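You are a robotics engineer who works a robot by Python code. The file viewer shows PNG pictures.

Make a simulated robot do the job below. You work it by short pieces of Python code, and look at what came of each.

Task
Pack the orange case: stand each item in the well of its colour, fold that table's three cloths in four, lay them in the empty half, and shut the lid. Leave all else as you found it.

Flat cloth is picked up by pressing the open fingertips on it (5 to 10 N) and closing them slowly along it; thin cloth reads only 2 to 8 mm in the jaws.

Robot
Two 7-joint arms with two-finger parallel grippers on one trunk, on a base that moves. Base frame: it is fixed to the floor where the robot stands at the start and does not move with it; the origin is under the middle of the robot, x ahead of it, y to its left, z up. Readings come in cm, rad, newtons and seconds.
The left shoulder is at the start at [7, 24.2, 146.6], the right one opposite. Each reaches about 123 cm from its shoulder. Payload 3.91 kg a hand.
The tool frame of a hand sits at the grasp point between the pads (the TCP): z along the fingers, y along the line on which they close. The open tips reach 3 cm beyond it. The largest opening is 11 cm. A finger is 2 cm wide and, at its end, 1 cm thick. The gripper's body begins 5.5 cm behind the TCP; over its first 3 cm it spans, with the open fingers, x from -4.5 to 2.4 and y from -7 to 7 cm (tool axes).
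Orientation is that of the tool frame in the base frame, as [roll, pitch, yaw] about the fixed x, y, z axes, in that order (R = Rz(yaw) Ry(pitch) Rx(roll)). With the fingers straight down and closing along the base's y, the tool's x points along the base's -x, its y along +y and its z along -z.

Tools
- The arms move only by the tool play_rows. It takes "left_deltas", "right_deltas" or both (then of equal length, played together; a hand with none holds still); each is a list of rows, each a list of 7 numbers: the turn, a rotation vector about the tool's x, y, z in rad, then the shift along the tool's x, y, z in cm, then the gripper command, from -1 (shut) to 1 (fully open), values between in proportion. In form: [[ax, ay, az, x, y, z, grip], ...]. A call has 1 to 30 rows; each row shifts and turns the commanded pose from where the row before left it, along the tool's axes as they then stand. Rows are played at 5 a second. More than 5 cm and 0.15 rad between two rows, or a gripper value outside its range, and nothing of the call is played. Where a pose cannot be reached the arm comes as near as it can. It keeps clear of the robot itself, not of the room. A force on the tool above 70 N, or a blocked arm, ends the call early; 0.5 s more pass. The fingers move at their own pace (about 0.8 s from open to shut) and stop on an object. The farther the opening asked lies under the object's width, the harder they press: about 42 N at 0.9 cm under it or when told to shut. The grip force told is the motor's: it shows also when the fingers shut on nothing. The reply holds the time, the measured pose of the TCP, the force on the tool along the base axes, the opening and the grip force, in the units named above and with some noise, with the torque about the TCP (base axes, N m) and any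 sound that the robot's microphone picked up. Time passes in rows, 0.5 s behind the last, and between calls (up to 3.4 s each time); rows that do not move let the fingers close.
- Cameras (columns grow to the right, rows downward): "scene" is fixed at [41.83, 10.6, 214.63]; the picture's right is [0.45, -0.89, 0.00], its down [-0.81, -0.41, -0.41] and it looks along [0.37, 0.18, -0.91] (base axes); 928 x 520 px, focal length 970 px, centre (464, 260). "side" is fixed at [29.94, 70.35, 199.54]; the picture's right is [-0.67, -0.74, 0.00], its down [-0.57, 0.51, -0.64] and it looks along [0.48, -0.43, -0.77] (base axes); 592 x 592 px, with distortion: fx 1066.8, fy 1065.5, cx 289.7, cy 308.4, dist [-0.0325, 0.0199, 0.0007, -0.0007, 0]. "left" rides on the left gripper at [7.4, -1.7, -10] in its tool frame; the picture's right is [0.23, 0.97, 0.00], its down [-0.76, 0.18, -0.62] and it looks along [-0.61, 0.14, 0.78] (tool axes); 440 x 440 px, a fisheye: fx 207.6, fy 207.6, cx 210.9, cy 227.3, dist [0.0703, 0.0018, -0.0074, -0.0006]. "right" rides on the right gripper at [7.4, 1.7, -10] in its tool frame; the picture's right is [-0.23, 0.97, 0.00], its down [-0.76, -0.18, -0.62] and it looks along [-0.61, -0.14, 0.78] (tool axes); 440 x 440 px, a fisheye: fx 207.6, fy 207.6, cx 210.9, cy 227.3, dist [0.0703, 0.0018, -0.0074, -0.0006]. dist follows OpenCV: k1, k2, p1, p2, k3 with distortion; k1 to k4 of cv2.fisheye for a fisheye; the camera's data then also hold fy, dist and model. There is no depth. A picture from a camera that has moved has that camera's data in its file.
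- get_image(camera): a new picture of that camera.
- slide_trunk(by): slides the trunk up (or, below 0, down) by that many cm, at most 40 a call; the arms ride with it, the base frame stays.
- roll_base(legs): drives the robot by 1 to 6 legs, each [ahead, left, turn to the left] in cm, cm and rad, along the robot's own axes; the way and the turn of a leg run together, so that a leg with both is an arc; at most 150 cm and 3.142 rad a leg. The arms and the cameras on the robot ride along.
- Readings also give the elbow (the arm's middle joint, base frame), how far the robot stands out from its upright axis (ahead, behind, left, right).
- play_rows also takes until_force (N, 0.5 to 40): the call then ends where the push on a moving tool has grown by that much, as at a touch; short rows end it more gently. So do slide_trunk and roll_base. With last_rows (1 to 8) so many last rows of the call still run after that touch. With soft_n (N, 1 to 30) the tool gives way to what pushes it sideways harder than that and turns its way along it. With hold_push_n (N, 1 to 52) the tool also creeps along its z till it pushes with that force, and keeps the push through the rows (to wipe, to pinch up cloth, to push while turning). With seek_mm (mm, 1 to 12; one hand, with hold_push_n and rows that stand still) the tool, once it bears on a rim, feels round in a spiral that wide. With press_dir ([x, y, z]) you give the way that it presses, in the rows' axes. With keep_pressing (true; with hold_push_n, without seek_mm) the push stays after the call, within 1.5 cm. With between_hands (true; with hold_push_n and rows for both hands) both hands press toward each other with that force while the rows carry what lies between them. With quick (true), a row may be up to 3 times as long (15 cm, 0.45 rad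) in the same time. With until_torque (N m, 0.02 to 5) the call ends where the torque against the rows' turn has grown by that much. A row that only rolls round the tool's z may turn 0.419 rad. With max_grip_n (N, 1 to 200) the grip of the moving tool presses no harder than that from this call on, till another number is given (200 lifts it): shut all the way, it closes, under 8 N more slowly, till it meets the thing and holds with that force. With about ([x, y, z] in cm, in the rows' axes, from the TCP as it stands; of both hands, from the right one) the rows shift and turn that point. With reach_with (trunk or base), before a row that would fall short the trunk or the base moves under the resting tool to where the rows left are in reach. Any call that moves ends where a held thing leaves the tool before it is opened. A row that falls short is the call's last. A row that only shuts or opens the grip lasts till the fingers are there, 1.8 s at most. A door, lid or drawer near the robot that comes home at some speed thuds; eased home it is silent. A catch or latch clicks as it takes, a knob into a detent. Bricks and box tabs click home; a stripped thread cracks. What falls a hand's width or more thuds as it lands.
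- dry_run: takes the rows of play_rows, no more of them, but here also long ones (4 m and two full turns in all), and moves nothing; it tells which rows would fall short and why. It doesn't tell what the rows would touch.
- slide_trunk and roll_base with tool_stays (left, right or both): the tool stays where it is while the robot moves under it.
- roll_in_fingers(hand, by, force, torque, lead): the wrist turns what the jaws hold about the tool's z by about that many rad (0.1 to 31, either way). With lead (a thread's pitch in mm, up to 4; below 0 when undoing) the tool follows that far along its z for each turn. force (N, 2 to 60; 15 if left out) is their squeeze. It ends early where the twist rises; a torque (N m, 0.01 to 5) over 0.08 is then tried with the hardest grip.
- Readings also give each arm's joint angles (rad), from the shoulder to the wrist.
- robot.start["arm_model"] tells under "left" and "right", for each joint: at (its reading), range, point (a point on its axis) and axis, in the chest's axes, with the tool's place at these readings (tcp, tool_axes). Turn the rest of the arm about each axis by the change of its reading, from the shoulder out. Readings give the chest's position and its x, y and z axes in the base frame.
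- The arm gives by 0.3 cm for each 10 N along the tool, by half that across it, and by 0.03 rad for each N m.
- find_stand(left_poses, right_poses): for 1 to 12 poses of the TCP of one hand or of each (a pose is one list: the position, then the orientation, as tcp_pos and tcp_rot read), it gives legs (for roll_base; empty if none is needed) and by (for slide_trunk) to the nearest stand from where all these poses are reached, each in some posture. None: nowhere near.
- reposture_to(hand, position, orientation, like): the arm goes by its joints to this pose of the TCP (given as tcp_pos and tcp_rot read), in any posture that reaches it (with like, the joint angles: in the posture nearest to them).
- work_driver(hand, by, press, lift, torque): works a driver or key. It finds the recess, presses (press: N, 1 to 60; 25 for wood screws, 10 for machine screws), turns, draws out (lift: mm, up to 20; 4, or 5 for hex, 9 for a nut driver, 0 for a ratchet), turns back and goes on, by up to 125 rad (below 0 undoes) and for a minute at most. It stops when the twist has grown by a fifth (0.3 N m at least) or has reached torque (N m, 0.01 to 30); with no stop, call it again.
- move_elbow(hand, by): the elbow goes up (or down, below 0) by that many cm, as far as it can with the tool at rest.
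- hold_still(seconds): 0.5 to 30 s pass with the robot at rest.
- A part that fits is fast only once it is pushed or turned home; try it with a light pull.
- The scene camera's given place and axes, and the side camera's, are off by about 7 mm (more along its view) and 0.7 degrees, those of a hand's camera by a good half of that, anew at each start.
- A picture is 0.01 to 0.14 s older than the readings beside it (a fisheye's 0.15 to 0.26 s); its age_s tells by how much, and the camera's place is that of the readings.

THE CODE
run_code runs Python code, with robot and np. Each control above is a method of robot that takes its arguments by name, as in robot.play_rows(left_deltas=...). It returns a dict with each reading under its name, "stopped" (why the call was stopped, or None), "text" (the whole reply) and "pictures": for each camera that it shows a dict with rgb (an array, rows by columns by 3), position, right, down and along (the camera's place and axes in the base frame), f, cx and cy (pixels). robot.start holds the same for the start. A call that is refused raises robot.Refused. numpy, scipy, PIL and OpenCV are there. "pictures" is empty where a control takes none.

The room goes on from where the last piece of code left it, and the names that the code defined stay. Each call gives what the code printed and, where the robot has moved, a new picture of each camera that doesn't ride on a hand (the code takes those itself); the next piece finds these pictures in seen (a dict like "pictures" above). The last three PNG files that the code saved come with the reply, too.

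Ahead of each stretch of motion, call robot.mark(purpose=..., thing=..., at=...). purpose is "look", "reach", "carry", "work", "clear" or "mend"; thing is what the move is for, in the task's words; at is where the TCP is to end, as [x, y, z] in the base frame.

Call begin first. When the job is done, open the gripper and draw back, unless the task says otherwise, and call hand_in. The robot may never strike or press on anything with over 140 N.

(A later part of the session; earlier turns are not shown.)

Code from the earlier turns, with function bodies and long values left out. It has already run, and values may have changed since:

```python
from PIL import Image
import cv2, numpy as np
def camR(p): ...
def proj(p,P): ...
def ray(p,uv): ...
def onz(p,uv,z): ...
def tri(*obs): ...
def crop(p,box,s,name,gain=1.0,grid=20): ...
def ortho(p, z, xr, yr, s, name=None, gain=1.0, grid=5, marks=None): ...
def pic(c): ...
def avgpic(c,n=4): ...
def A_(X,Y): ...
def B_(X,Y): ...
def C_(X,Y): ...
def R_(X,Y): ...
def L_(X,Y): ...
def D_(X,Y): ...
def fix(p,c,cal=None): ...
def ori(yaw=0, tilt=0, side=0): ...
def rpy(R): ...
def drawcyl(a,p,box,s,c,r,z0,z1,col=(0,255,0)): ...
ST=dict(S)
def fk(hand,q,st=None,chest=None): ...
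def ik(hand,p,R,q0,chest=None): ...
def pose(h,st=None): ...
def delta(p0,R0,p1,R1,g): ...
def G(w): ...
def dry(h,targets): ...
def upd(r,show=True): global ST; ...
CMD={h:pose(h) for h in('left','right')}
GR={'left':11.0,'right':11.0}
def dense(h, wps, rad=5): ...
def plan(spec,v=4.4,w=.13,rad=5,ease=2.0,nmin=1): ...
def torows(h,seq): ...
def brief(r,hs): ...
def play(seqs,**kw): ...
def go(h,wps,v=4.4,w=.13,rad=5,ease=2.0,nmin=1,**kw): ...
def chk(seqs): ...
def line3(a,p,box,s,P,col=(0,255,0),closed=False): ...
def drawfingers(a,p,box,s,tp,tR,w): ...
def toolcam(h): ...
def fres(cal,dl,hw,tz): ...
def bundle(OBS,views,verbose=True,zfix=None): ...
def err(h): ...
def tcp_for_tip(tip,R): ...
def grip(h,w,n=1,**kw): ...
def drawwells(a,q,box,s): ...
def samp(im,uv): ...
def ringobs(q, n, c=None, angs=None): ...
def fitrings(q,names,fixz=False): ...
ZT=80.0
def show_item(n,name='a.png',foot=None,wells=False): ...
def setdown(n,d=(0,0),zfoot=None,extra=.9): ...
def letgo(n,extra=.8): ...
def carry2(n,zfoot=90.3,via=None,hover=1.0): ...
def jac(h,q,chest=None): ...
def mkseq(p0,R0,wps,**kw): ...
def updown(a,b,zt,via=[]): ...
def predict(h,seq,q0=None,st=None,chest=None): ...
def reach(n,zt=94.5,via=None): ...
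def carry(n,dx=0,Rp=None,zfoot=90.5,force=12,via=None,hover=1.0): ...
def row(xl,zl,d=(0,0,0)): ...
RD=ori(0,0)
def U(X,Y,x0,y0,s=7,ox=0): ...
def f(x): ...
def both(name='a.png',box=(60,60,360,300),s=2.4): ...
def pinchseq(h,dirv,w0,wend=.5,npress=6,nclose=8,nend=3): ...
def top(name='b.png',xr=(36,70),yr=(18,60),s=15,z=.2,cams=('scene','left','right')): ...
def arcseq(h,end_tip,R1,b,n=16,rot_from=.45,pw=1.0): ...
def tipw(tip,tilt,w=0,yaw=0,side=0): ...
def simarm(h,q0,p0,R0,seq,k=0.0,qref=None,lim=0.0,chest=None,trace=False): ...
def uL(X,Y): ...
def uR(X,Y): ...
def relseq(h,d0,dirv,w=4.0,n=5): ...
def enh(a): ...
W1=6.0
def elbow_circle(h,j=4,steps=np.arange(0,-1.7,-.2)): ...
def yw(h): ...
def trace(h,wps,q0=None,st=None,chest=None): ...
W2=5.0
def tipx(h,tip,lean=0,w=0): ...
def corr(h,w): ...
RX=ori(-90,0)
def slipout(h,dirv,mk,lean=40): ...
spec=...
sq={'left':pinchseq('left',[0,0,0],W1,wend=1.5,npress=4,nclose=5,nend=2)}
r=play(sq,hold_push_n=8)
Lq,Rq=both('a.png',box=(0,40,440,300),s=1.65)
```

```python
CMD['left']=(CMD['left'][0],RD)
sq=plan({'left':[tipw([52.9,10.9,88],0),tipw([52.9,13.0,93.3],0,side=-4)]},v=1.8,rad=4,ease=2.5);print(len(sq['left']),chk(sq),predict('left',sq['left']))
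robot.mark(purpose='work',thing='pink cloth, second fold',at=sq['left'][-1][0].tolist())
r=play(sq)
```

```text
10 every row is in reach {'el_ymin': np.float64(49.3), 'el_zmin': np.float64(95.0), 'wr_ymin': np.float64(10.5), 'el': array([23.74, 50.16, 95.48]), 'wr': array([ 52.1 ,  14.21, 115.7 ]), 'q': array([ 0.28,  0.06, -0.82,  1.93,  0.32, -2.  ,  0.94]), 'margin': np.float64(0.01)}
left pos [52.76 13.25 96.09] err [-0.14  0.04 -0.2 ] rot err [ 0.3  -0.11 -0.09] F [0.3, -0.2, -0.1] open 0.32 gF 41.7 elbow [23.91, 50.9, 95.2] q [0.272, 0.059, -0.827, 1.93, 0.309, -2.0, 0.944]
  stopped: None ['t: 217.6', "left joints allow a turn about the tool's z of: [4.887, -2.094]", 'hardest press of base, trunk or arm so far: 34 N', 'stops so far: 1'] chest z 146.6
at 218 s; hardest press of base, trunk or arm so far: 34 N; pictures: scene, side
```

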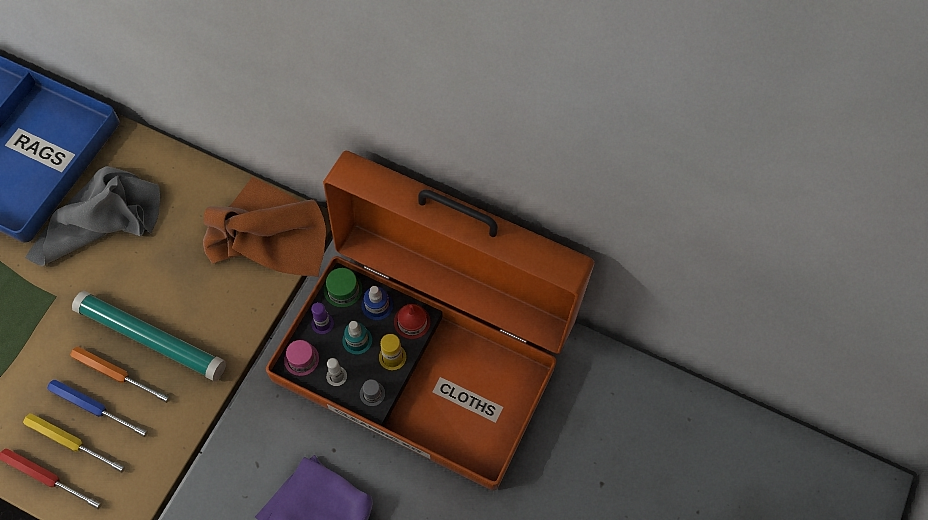

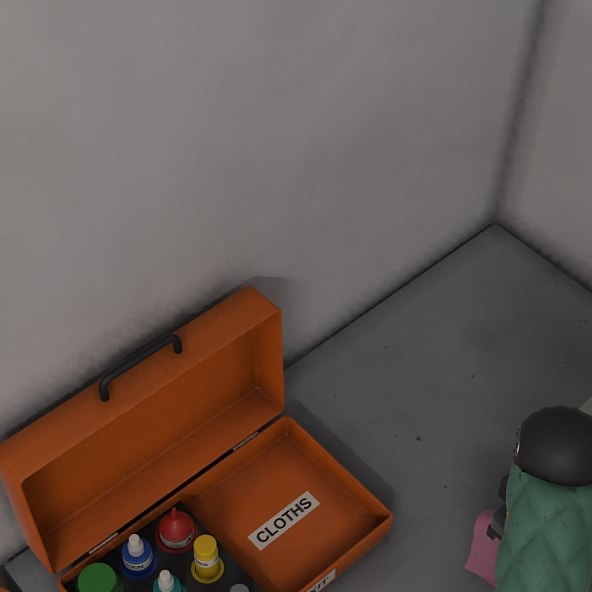

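```python
Lq=fix(avgpic('left',2),'left');sdq=fix(avgpic('side',2),'side')
Image.fromarray(np.hstack([crop(Lq,(110,70,310,290),3.5,None,1.7),crop(sdq,(392,372,592,592),3.5,None,1.7)])).save('a.png')
```

```text
at 218 s; hardest press of base, trunk or arm so far: 34 N; pictures: a.png
```

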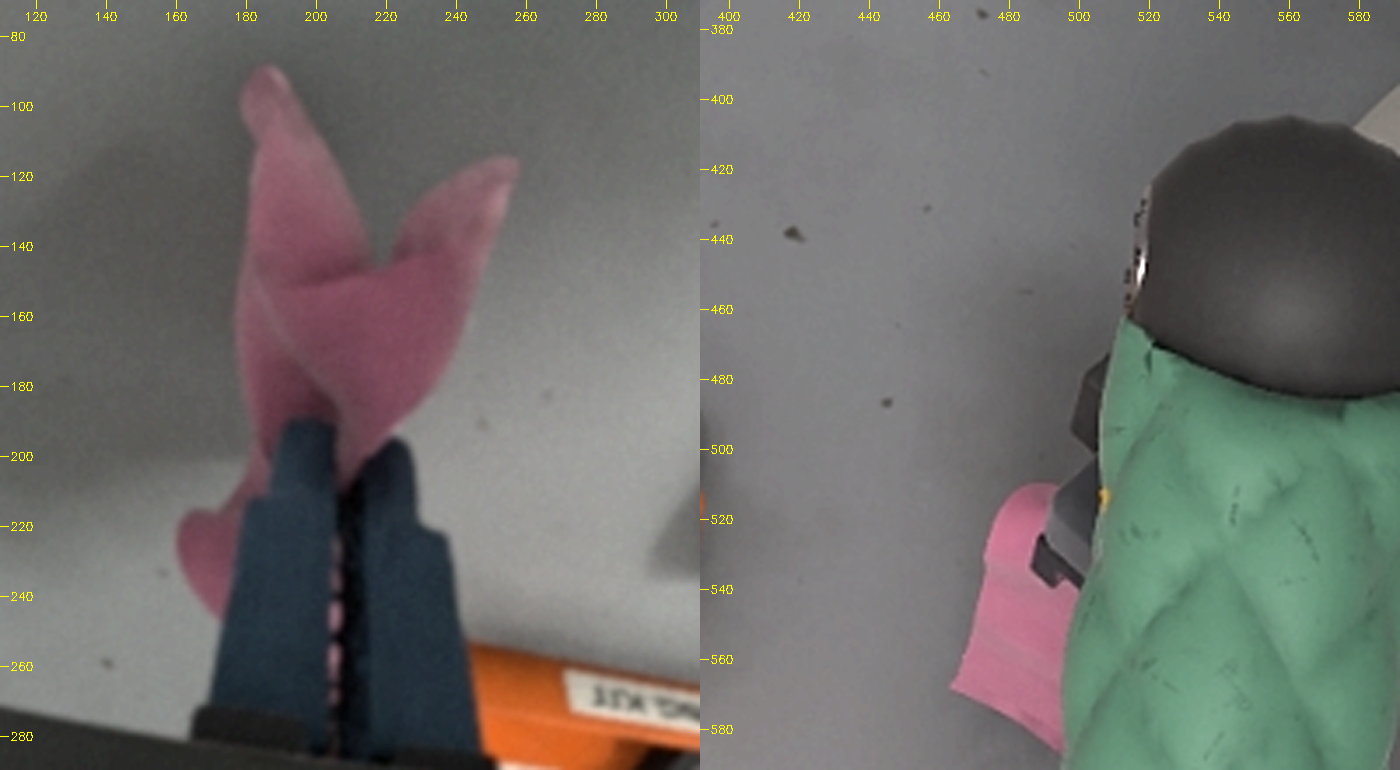

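```python
def onsphere(q,uv,c,r):
    d=ray(q,uv);o=q['position']-c;b=d@o;return q['position']+d*(-b+np.sqrt(b*b-o@o+r*r))
tp=pose('left')[0]+3*pose('left')[1][:,2]
for uv in[(258,116),(186,88),(161,222)]: print(uv,onsphere(Lq,uv,tp,11.6)-tp)
print(onsphere(sdq,(463,568),tp,11.6)-tp)
```

```text
(258, 116) [-5.5   3.27 -9.68]
(186, 88) [-6.51 -4.1  -8.68]
(161, 222) [ 8.22 -4.32 -6.95]
[ 5.62  2.23 -9.9 ]
at 218 s; hardest press of base, trunk or arm so far: 34 N; pictures: none, as the robot has not moved
```

```python
sq=plan({'left':[tipw([52.9,10.8,91.2],0,side=-20),tipw([52.9,15.5,89.0],0,side=-25),tipw([52.9,20.5,85.4],0,side=-33),tipw([52.9,23.9,82.3],0,side=-40)]},v=1.5,w=.09,rad=2,ease=2);print(len(sq['left']),chk(sq),predict('left',sq['left']))
robot.mark(purpose='work',thing='pink cloth, second fold',at=sq['left'][-1][0].tolist())
r=play(sq)
Lq=fix(avgpic('left',2),'left');sdq=fix(avgpic('side',2),'side')
Image.fromarray(np.hstack([crop(Lq,(70,70,330,290),3.5,None,1.7),crop(sdq,(392,372,592,592),3.5,None,1.7)])).save('a.png')
top(xr=(40,66),yr=(4,36),s=20,z=.5,cams=('side','left'))
```

```text
17 every row is in reach {'el_ymin': np.float64(50.3), 'el_zmin': np.float64(93.7), 'wr_ymin': np.float64(14.4), 'el': array([ 8.63, 62.37, 94.27]), 'wr': array([51.75, 37.49, 99.56]), 'q': array([-0.02,  0.27, -0.48,  1.9 ,  0.82, -1.38,  0.53]), 'margin': np.float64(0.03)}
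left pos [52.81 25.93 84.34] err [-0.09  0.1  -0.26] rot err [ 0.09 -0.   -0.21] F [0.1, -0.3, 0.3] open 0.32 gF 42.1 elbow [9.1, 62.8, 94.0] q [-0.021, 0.264, -0.473, 1.895, 0.824, -1.384, 0.524]
  stopped: None ['t: 222.3', "left joints allow a turn about the tool's z of: [6.283, -1.571]", 'hardest press of base, trunk or arm so far: 34 N', 'stops so far: 1'] chest z 146.6
at 222 s; hardest press of base, trunk or arm so far: 34 N; pictures: scene, side, a.png, b.png
```

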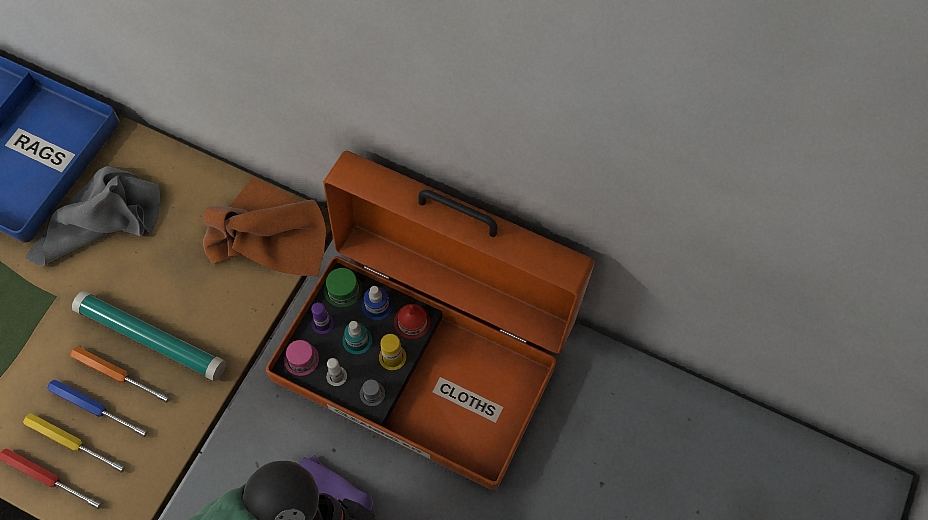

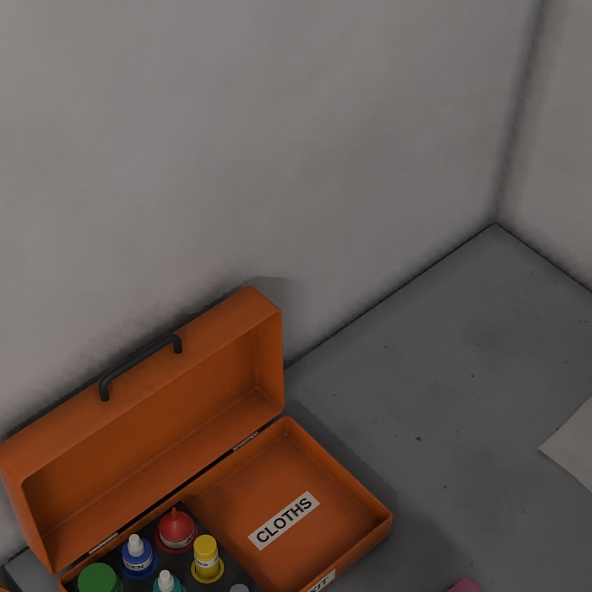

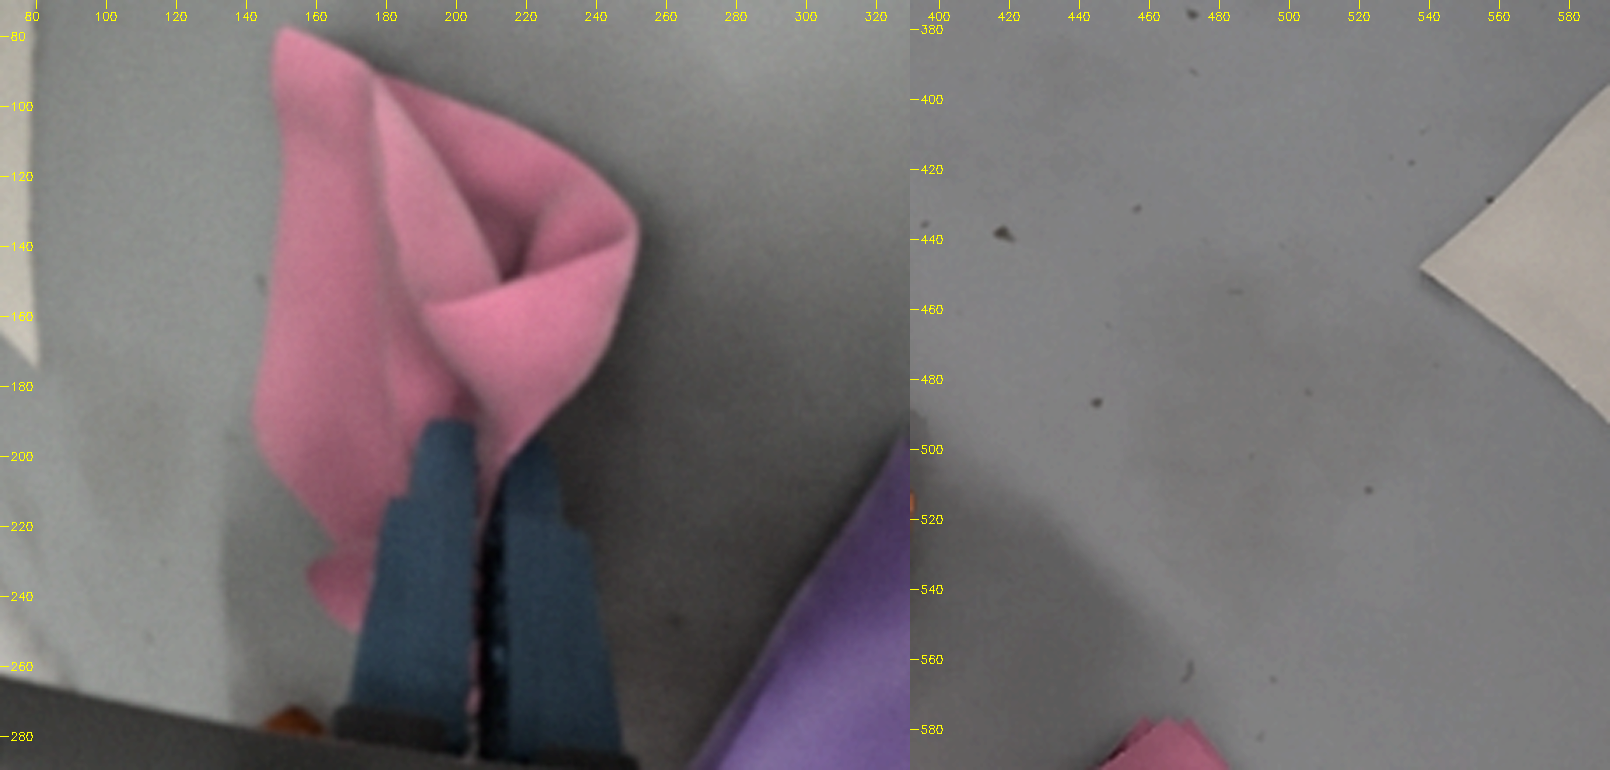

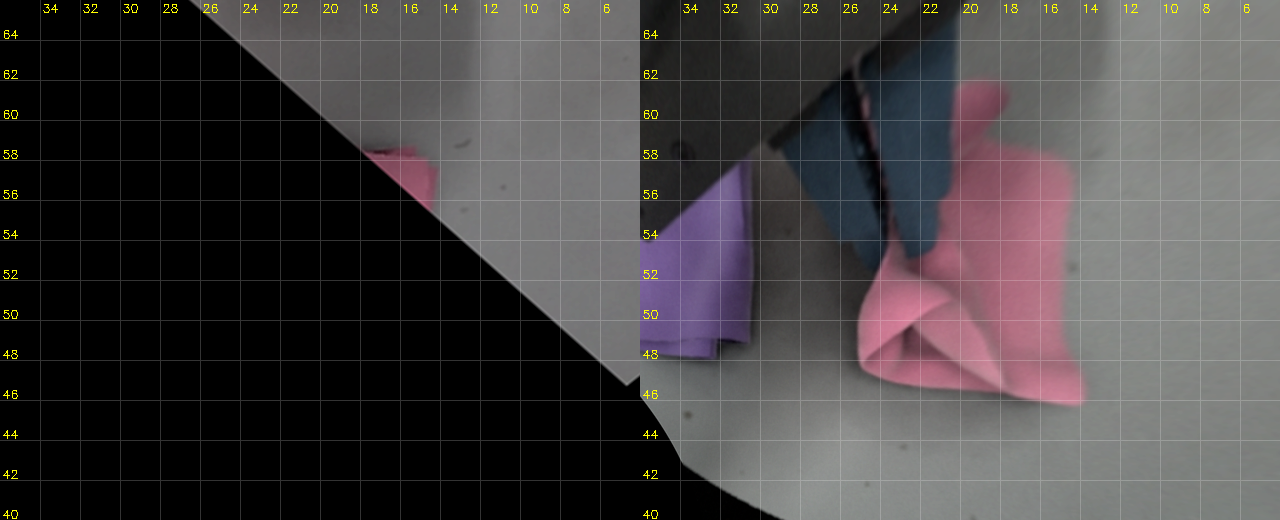

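```python
sq={'left':slipout('left',[0,1,0],lambda t,l,w:tipw(t,0,w,side=-l))};print(chk(sq),predict('left',sq['left']))
robot.mark(purpose='clear',thing='pink cloth',at=sq['left'][-1][0].tolist())
r=play(sq)
Lq=fix(avgpic('left',3),'left')
crop(Lq,(40,50,400,290),3.5,'a.png',1.7)
top(xr=(40,66),yr=(4,36),s=20,z=.8,cams=('side','left'))
```

```text
every row is in reach {'el_ymin': np.float64(62.3), 'el_zmin': np.float64(94.2), 'wr_ymin': np.float64(36.7), 'el': array([12.86, 65.17, 95.33]), 'wr': array([ 51.99,  36.74, 108.25]), 'q': array([ 0.06,  0.32, -0.53,  2.03,  0.65, -1.63,  0.71]), 'margin': np.float64(0.37)}
left pos [52.79 29.39 90.29] err [-0.11  0.07 -0.25] rot err [ 0.07 -0.   -0.09] F [-0.1, -0.2, 0.1] open 3.22 gF 0.0 elbow [13.2, 65.7, 95.1] q [0.059, 0.325, -0.538, 2.037, 0.654, -1.632, 0.717]
  stopped: None ['t: 224.6', "left joints allow a turn about the tool's z of: [5.236, -1.571]", 'hardest press of base, trunk or arm so far: 34 N', 'stops so far: 1'] chest z 146.59
at 225 s; hardest press of base, trunk or arm so far: 34 N; pictures: scene, side, a.png, b.png
```

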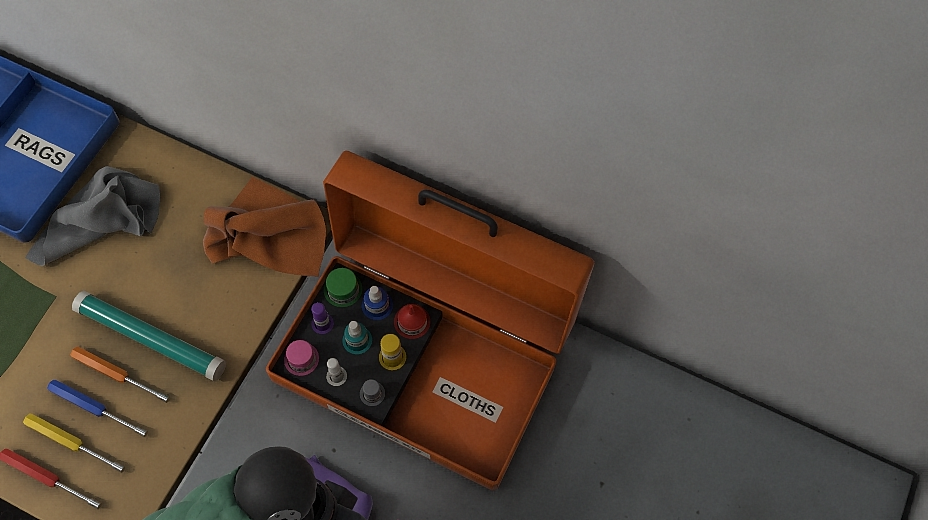

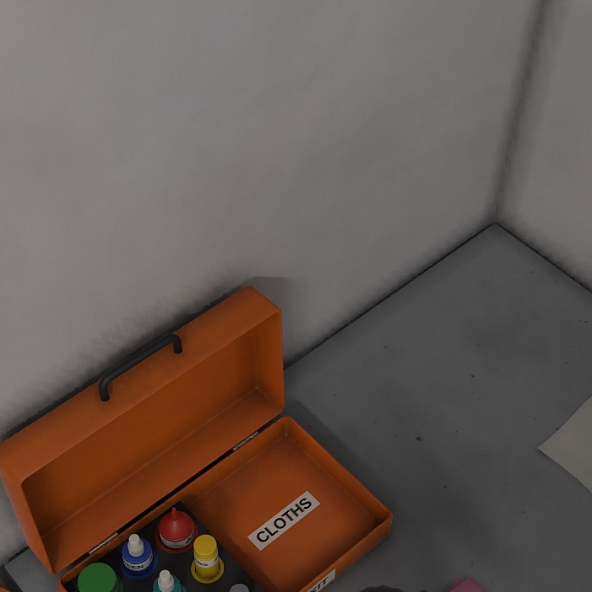

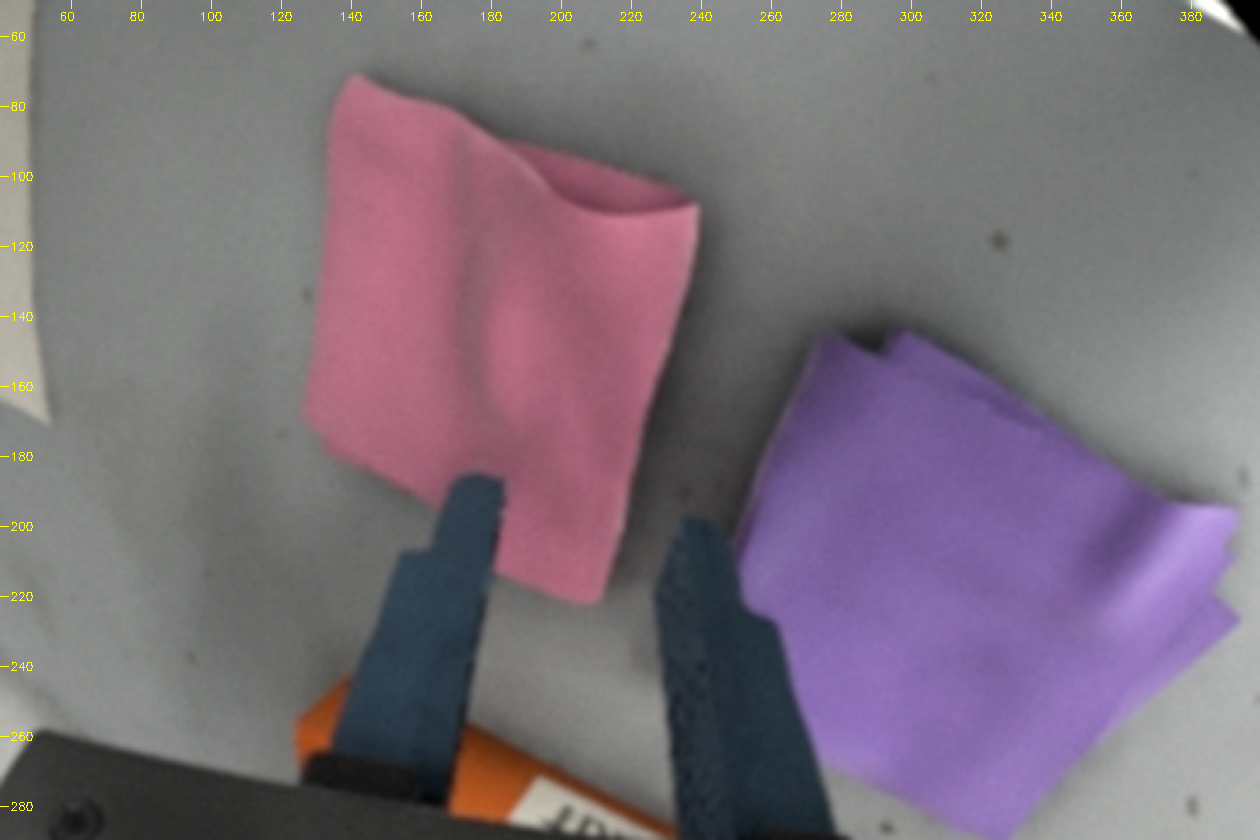

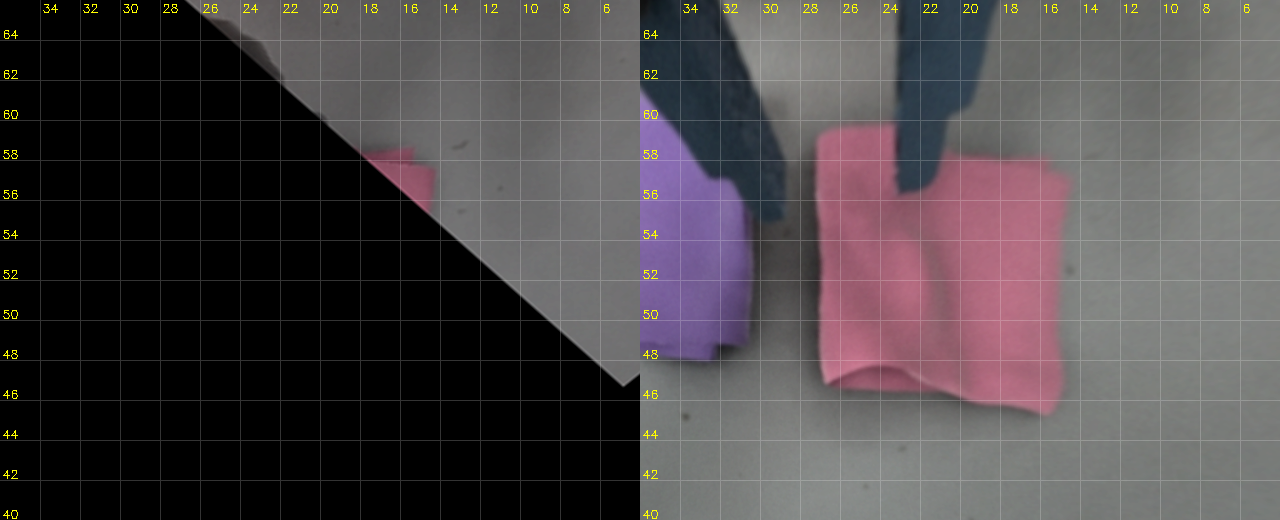

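```python
e=err('right')
sq=plan({'right':[corr('right',tipx('right',[52,-9.2,80.6],0,11))]},v=2.5);pr=predict('right',sq['right']);print(chk(sq),pr);assert pr['el_ymin']>-23
robot.mark(purpose='reach',thing='grey cloth',at=[52,-9.2,83.2])
r=play(sq)
p0,R0_=CMD['right']
mv=plan({'right':[(p0+[0,17,0],)]},v=1.8,ease=2.5)['right']
sq={'right':[(p0,R0_,11)]*3+mv};pr=predict('right',sq['right']);print(len(sq['right']),chk(sq),pr);assert pr['el_ymin']>-23
robot.mark(purpose='work',thing='grey cloth (slide it off the wall)',at=[52,7.8,83.2])
r=play(sq,hold_push_n=5)
Lq,Rq=both('a.png',box=(0,40,440,300),s=1.65)
top(xr=(36,68),yr=(-20,20),s=15,z=.15,cams=('scene','side','left','right'))
```

```text
every row is in reach {'el_ymin': np.float64(-14.9), 'el_zmin': np.float64(94.5), 'wr_ymin': np.float64(-11.5), 'el': array([  1.84, -13.55,  94.55]), 'wr': array([ 51.05,  -9.72, 102.91]), 'q': array([-0.16,  0.28,  0.02,  1.98,  0.28, -1.8 ,  1.67]), 'margin': np.float64(0.12)}
right pos [51.93 -9.21 83.7 ] err [ 0.03 -0.17 -0.04] rot err [ 0.11 -0.02  0.01] F [0.2, 0.1, -0.1] open 10.99 gF 0.0 elbow [2.2, -12.8, 94.7] q [-0.162, 0.272, 0.019, 1.983, 0.279, -1.805, 1.665]
  stopped: None ['t: 226.8', "right joints allow a turn about the tool's z of: [1.396, -5.585]", 'hardest press of base, trunk or arm so far: 34 N', 'stops so far: 1'] chest z 146.6
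15 every row is in reach {'el_ymin': np.float64(-13.2), 'el_zmin': np.float64(92.7), 'wr_ymin': np.float64(-9.6), 'el': array([ 3.47, -4.14, 92.7 ]), 'wr': array([ 51.06,   7.36, 103.12]), 'q': array([-0.13,  0.12, -0.21,  2.  ,  0.09, -1.84,  1.81]), 'margin': np.float64(0.16)}
right pos [51.91  7.79 83.17] err [ 0.01 -0.17 -0.57] rot err [-0.11 -0.09  0.01] F [0.2, -1.7, 6.0] open 10.99 gF 0.0 elbow [3.5, -2.7, 92.8] q [-0.133, 0.096, -0.188, 1.99, 0.07, -1.834, 1.791]
  stopped: None ['t: 230.2', "right joints allow a turn about the tool's z of: [0.698, -6.283]", 'hardest press of base, trunk or arm so far: 34 N', 'stops so far: 1'] chest z 146.6
at 230 s; hardest press of base, trunk or arm so far: 34 N; pictures: scene, side, a.png, b.png
```

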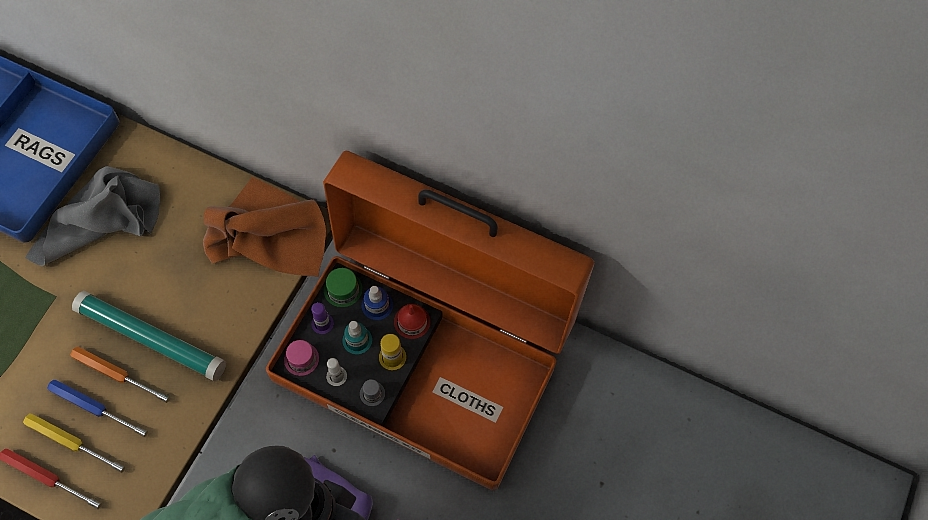

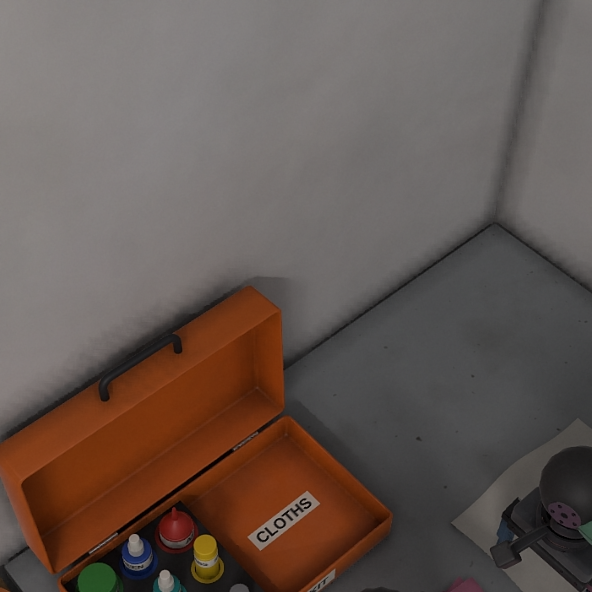

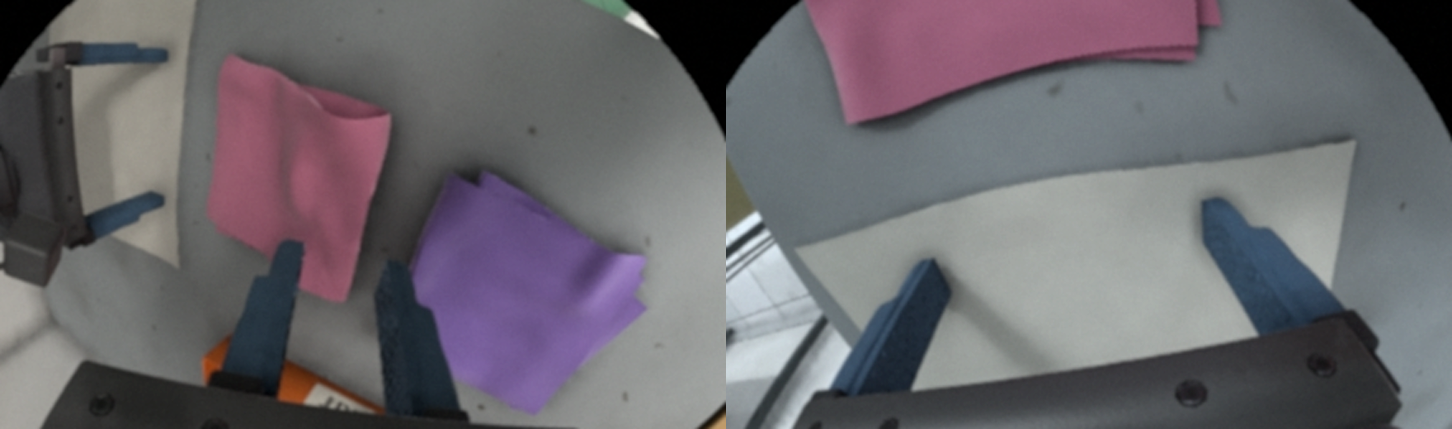

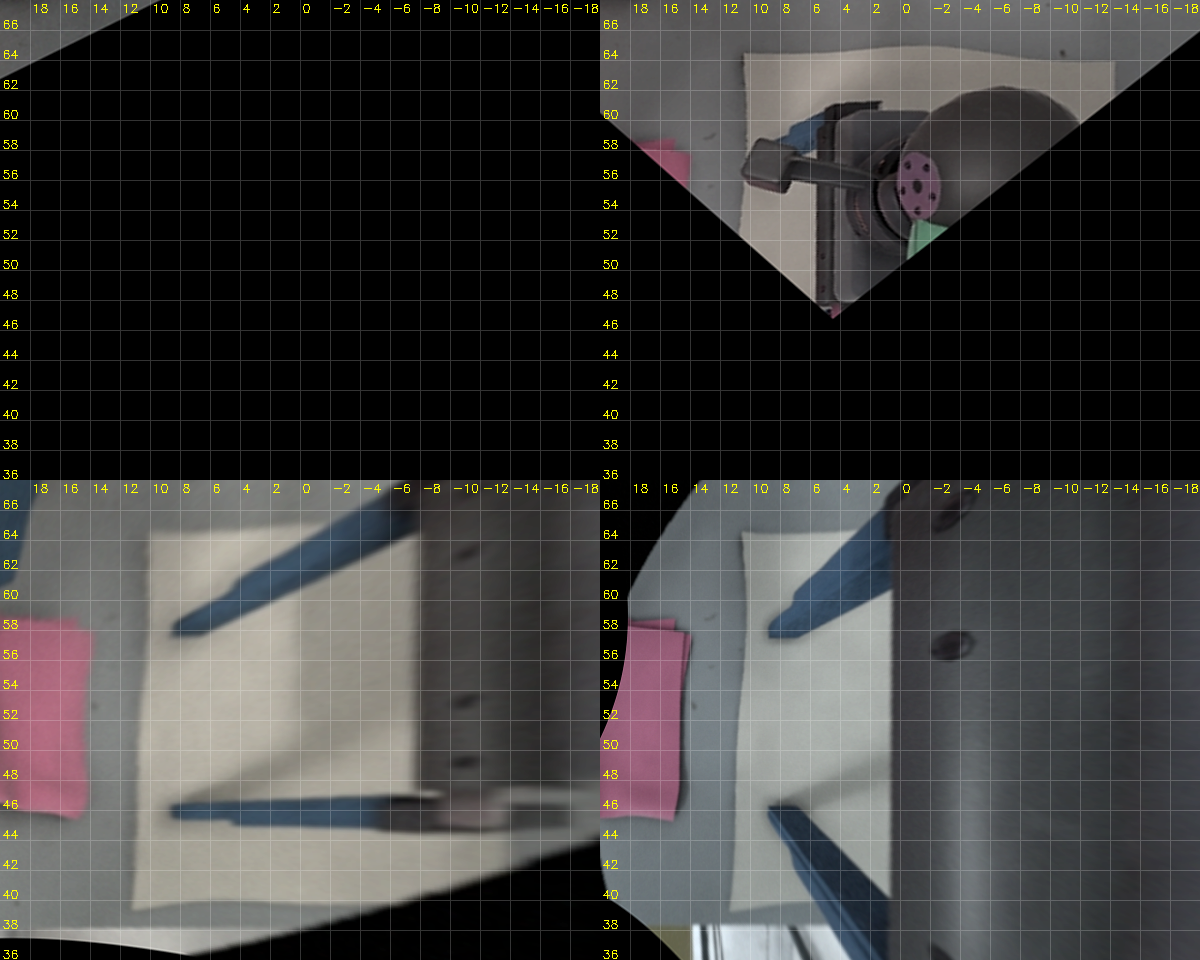

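```python
print(CMD, GR)
print(pose('left'),pose('right'))
```

```text
{'left': (array([52.9 , 29.32, 90.54]), array([[-1.  ,  0.  ,  0.  ],
       [ 0.  ,  0.91, -0.41],
       [ 0.  , -0.41, -0.91]])), 'right': (array([51.91,  7.79, 83.17]), array([[-0.,  1.,  0.],
       [ 1.,  0., -0.],
       [-0.,  0., -1.]]))} {'left': 3.2, 'right': 11.0}
(array([52.77, 29.57, 90.3 ]), array([[-1.  ,  0.  , -0.  ],
       [ 0.  ,  0.91, -0.41],
       [ 0.  , -0.41, -0.91]])) (array([51.91,  7.79, 83.17]), array([[-0.,  1.,  0.],
       [ 1.,  0., -0.],
       [-0.,  0., -1.]]))
at 230 s; hardest press of base, trunk or arm so far: 34 N; pictures: none, as the robot has not moved
```

```python
top('b.png',xr=(34,92),yr=(-24,56),s=9,cams=('scene','side'))
Image.fromarray(avgpic('scene',2)['rgb']).save('a.png')
Image.fromarray(avgpic('side',2)['rgb']).save('c.png')
print(ST['left_joint angles'],ST['right_joint angles'],ST['chest position'])
```

```text
[0.059, 0.325, -0.538, 2.035, 0.656, -1.63, 0.716] [-0.133, 0.096, -0.188, 1.99, 0.07, -1.834, 1.791] [0.61, 26.13, 146.6]
at 230 s; hardest press of base, trunk or arm so far: 34 N; pictures: b.png, a.png, c.png
```

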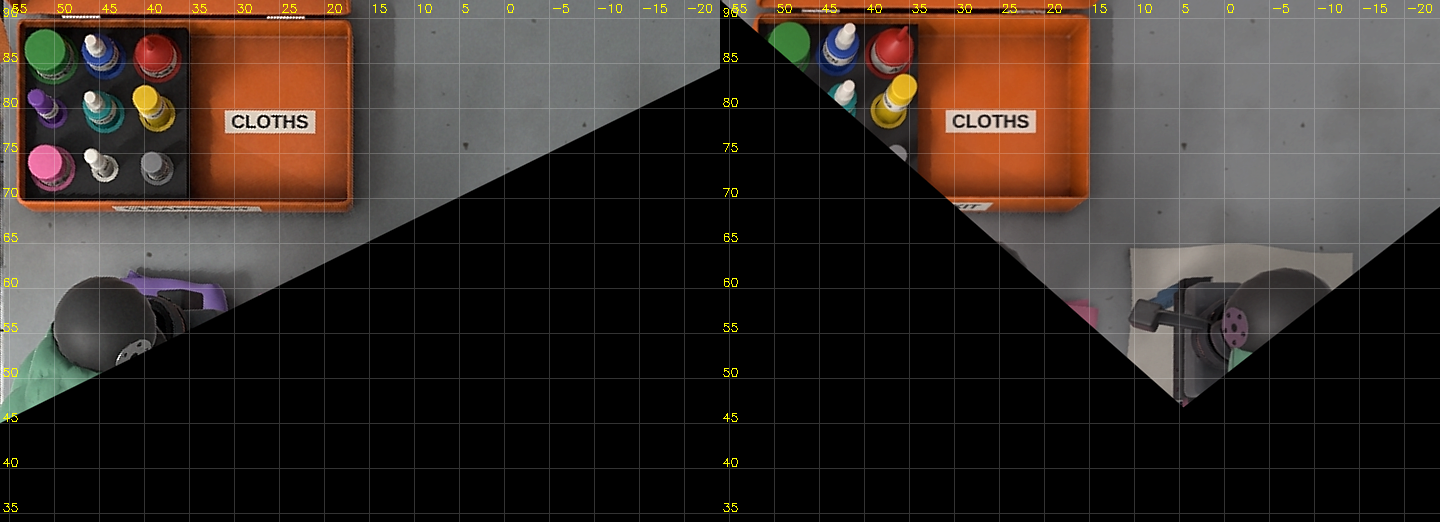

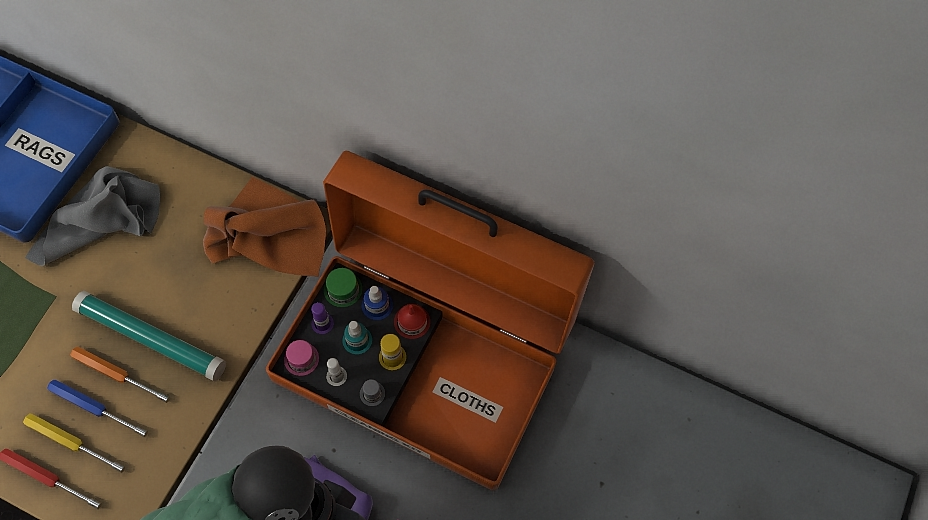

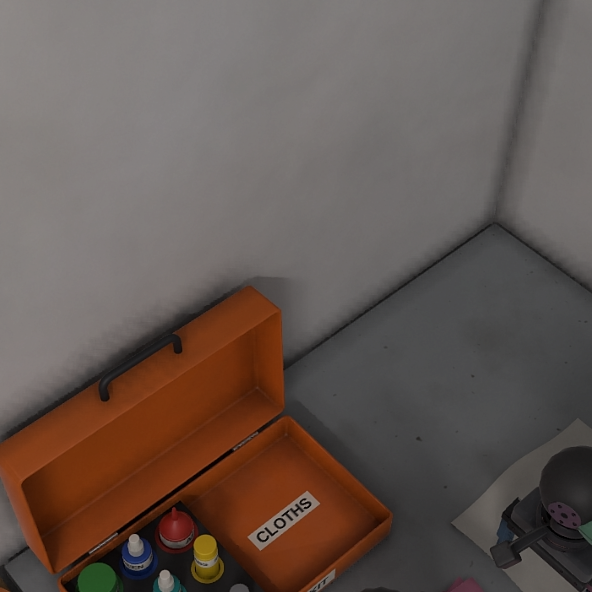

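```python
CMD['right']=(CMD['right'][0],RX)
PL=np.array([52.1,7.3]);PR=np.array([51.65,-11.1])
spec={'right':[tipx('right',[51.9,7.0,83.5],0,11),tipx('right',[51.7,-9.5,83.5],0,W2),tipx('right',[PR[0],PR[1],81.6],0,W2),tipx('right',[PR[0],PR[1],80.65],0,W2)],
      'left':[tipw([52.8,28.5,88.5],0,3.5,yaw=-10,side=-20),tipw([52.3,12,87],0,W2,yaw=-78,side=-2),tipx('left',[PL[0],PL[1],83],0,W2),tipx('left',[PL[0],PL[1],80.65],0,W2)]}
sq=plan(spec,v=3.2,w=.12,rad=2.5)
print(len(sq['left']));print(chk(sq))
for h in sq: print(h,predict(h,sq[h]))
for a,b in zip(sq['left'],sq['right']): print(a[0].round(1),b[0].round(1),np.linalg.norm(a[0]-b[0]).round(1),round(a[2],1),round(b[2],1))
# predicted rest of the fold
def after(h,seqs):
    s=[]
    for q in seqs: s+=q
    return s
for h,P,dx in (('left',PL,.2),('right',PR,-.2)):
    y=P[1]
    w=[tipx(h,[53+dx-.7,y,88],2),tipx(h,[61+dx-.7,y,92.8],8),tipx(h,[60.2+dx-.7,y,90.9],10),tipx(h,[53.6+dx-.7,y,84.3],28),tipx(h,[49.3+dx-.7,y,82.2],40),tipx(h,[45,y,87.7],24)]
    old=CMD[h];CMD[h]=sq[h][-1][:2];g=GR[h];GR[h]=0
    s2=plan({h:w},v=2,w=.09)[h];CMD[h]=old;GR[h]=g
    print(h,predict(h,sq[h]+s2))
```

```text
17
every row is in reach
right {'el_ymin': np.float64(-12.7), 'el_zmin': np.float64(92.7), 'wr_ymin': np.float64(-11.5), 'el': array([  1.45, -12.7 ,  94.46]), 'wr': array([ 50.74, -11.5 , 103.14]), 'q': array([-0.17,  0.26,  0.07,  1.98,  0.28, -1.81,  1.62]), 'margin': np.float64(0.11)}
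left {'el_ymin': np.float64(54.5), 'el_zmin': np.float64(95.5), 'wr_ymin': np.float64(7.1), 'el': array([ 35.01,  54.52, 101.05]), 'wr': array([ 50.98,   7.12, 102.89]), 'q': array([ 0.54,  0.15, -1.27,  1.66,  0.55, -1.67, -0.29]), 'margin': np.float64(0.2)}
[52.9 29.4 90.7] [51.9  7.6 83.9] 22.8 3.3 11.0
[52.9 29.2 91. ] [51.9  7.  85.3] 22.9 3.4 11.0
[52.9 28.4 91.2] [51.9  6.  86.2] 23.0 3.6 10.7
[52.9 27.1 91.1] [51.9  4.7 86.5] 22.9 3.7 10.2
[52.8 25.5 91. ] [51.9  3.2 86.5] 22.8 3.8 9.6
[52.8 23.9 90.9] [51.8  1.7 86.5] 22.6 4.0 9.1
[52.7 22.3 90.8] [51.8  0.2 86.5] 22.5 4.1 8.5
[52.7 20.7 90.7] [51.8 -1.3 86.5] 22.4 4.3 8.0
[52.6 19.1 90.5] [51.8 -2.8 86.5] 22.3 4.4 7.4
[52.6 17.5 90.4] [51.8 -4.3 86.5] 22.2 4.5 6.9
[52.5 15.9 90.3] [51.7 -5.9 86.5] 22.1 4.7 6.3
[52.5 14.3 90.2] [51.7 -7.4 86.5] 22.0 4.8 5.8
[52.4 12.8 89.9] [51.7 -8.6 86.4] 21.7 4.9 5.2
[52.3 10.7 88.8] [51.7 -9.9 85.9] 20.8 5.0 5.0
[52.2  8.4 86.8] [ 51.7 -10.7  85. ] 19.2 5.0 5.0
[52.1  7.3 84.7] [ 51.7 -11.1  84.1] 18.4 5.0 5.0
[52.1  7.3 83.6] [ 51.6 -11.1  83.6] 18.4 5.0 5.0
left {'el_ymin': np.float64(54.2), 'el_zmin': np.float64(95.5), 'wr_ymin': np.float64(7.1), 'el': array([ 33.31,  56.58, 100.28]), 'wr': array([ 34.94,   7.14, 107.99]), 'q': array([ 0.51,  0.19, -1.46,  1.96,  0.12, -1.77, -0.09]), 'margin': np.float64(0.2)}
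right {'el_ymin': np.float64(-13.4), 'el_zmin': np.float64(92.7), 'wr_ymin': np.float64(-11.5), 'el': array([-13.82, -11.17,  97.85]), 'wr': array([ 35.16, -11.49, 108.21]), 'q': array([-0.47,  0.22,  0.18,  2.29,  0.28, -1.42,  1.59]), 'margin': np.float64(0.09)}
at 230 s; hardest press of base, trunk or arm so far: 34 N; pictures: scene, side
```

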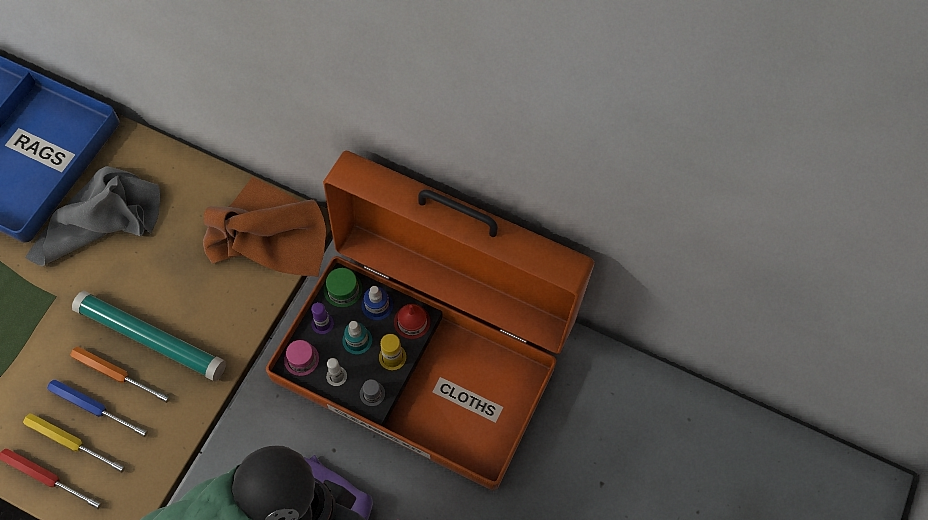

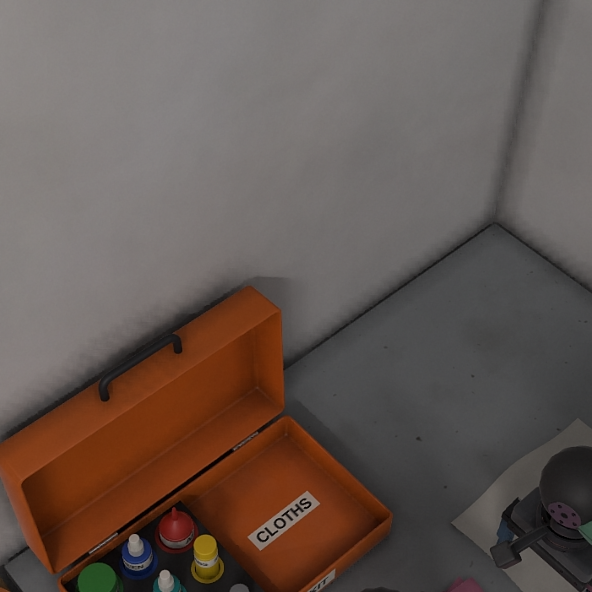

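```python
robot.mark(purpose='reach',thing='grey cloth',at=[PL[0],PL[1],83.65])
r=play(sq)
Lq,Rq=both('a.png',box=(20,20,420,340),s=1.8)
top('b.png',xr=(34,70),yr=(-20,20),s=15,cams=('side','left','right'))
```

```text
right pos [ 51.66 -11.12  83.44] err [ 0.01 -0.02 -0.21] rot err [0.29 0.32 0.01] F [0.0, 0.0, -0.2] open 4.9 gF 0.0 elbow [1.8, -12.0, 94.5] q [-0.169, 0.253, 0.07, 1.977, 0.271, -1.81, 1.611]
left pos [51.91  7.43 83.41] err [-0.19  0.13 -0.24] rot err [ 0.11  0.21 -0.1 ] F [-0.1, -0.1, 0.5] open 4.83 gF 0.0 elbow [35.4, 55.0, 100.8] q [0.536, 0.152, -1.272, 1.663, 0.555, -1.674, -0.288]
  stopped: None ['t: 234.0', "left joints allow a turn about the tool's z of: [3.316, -2.094]", "right joints allow a turn about the tool's z of: [1.396, -5.411]", 'hardest press of base, trunk or arm so far: 34 N', 'stops so far: 1'] chest z 146.57
at 234 s; hardest press of base, trunk or arm so far: 34 N; pictures: scene, side, a.png, b.png
```

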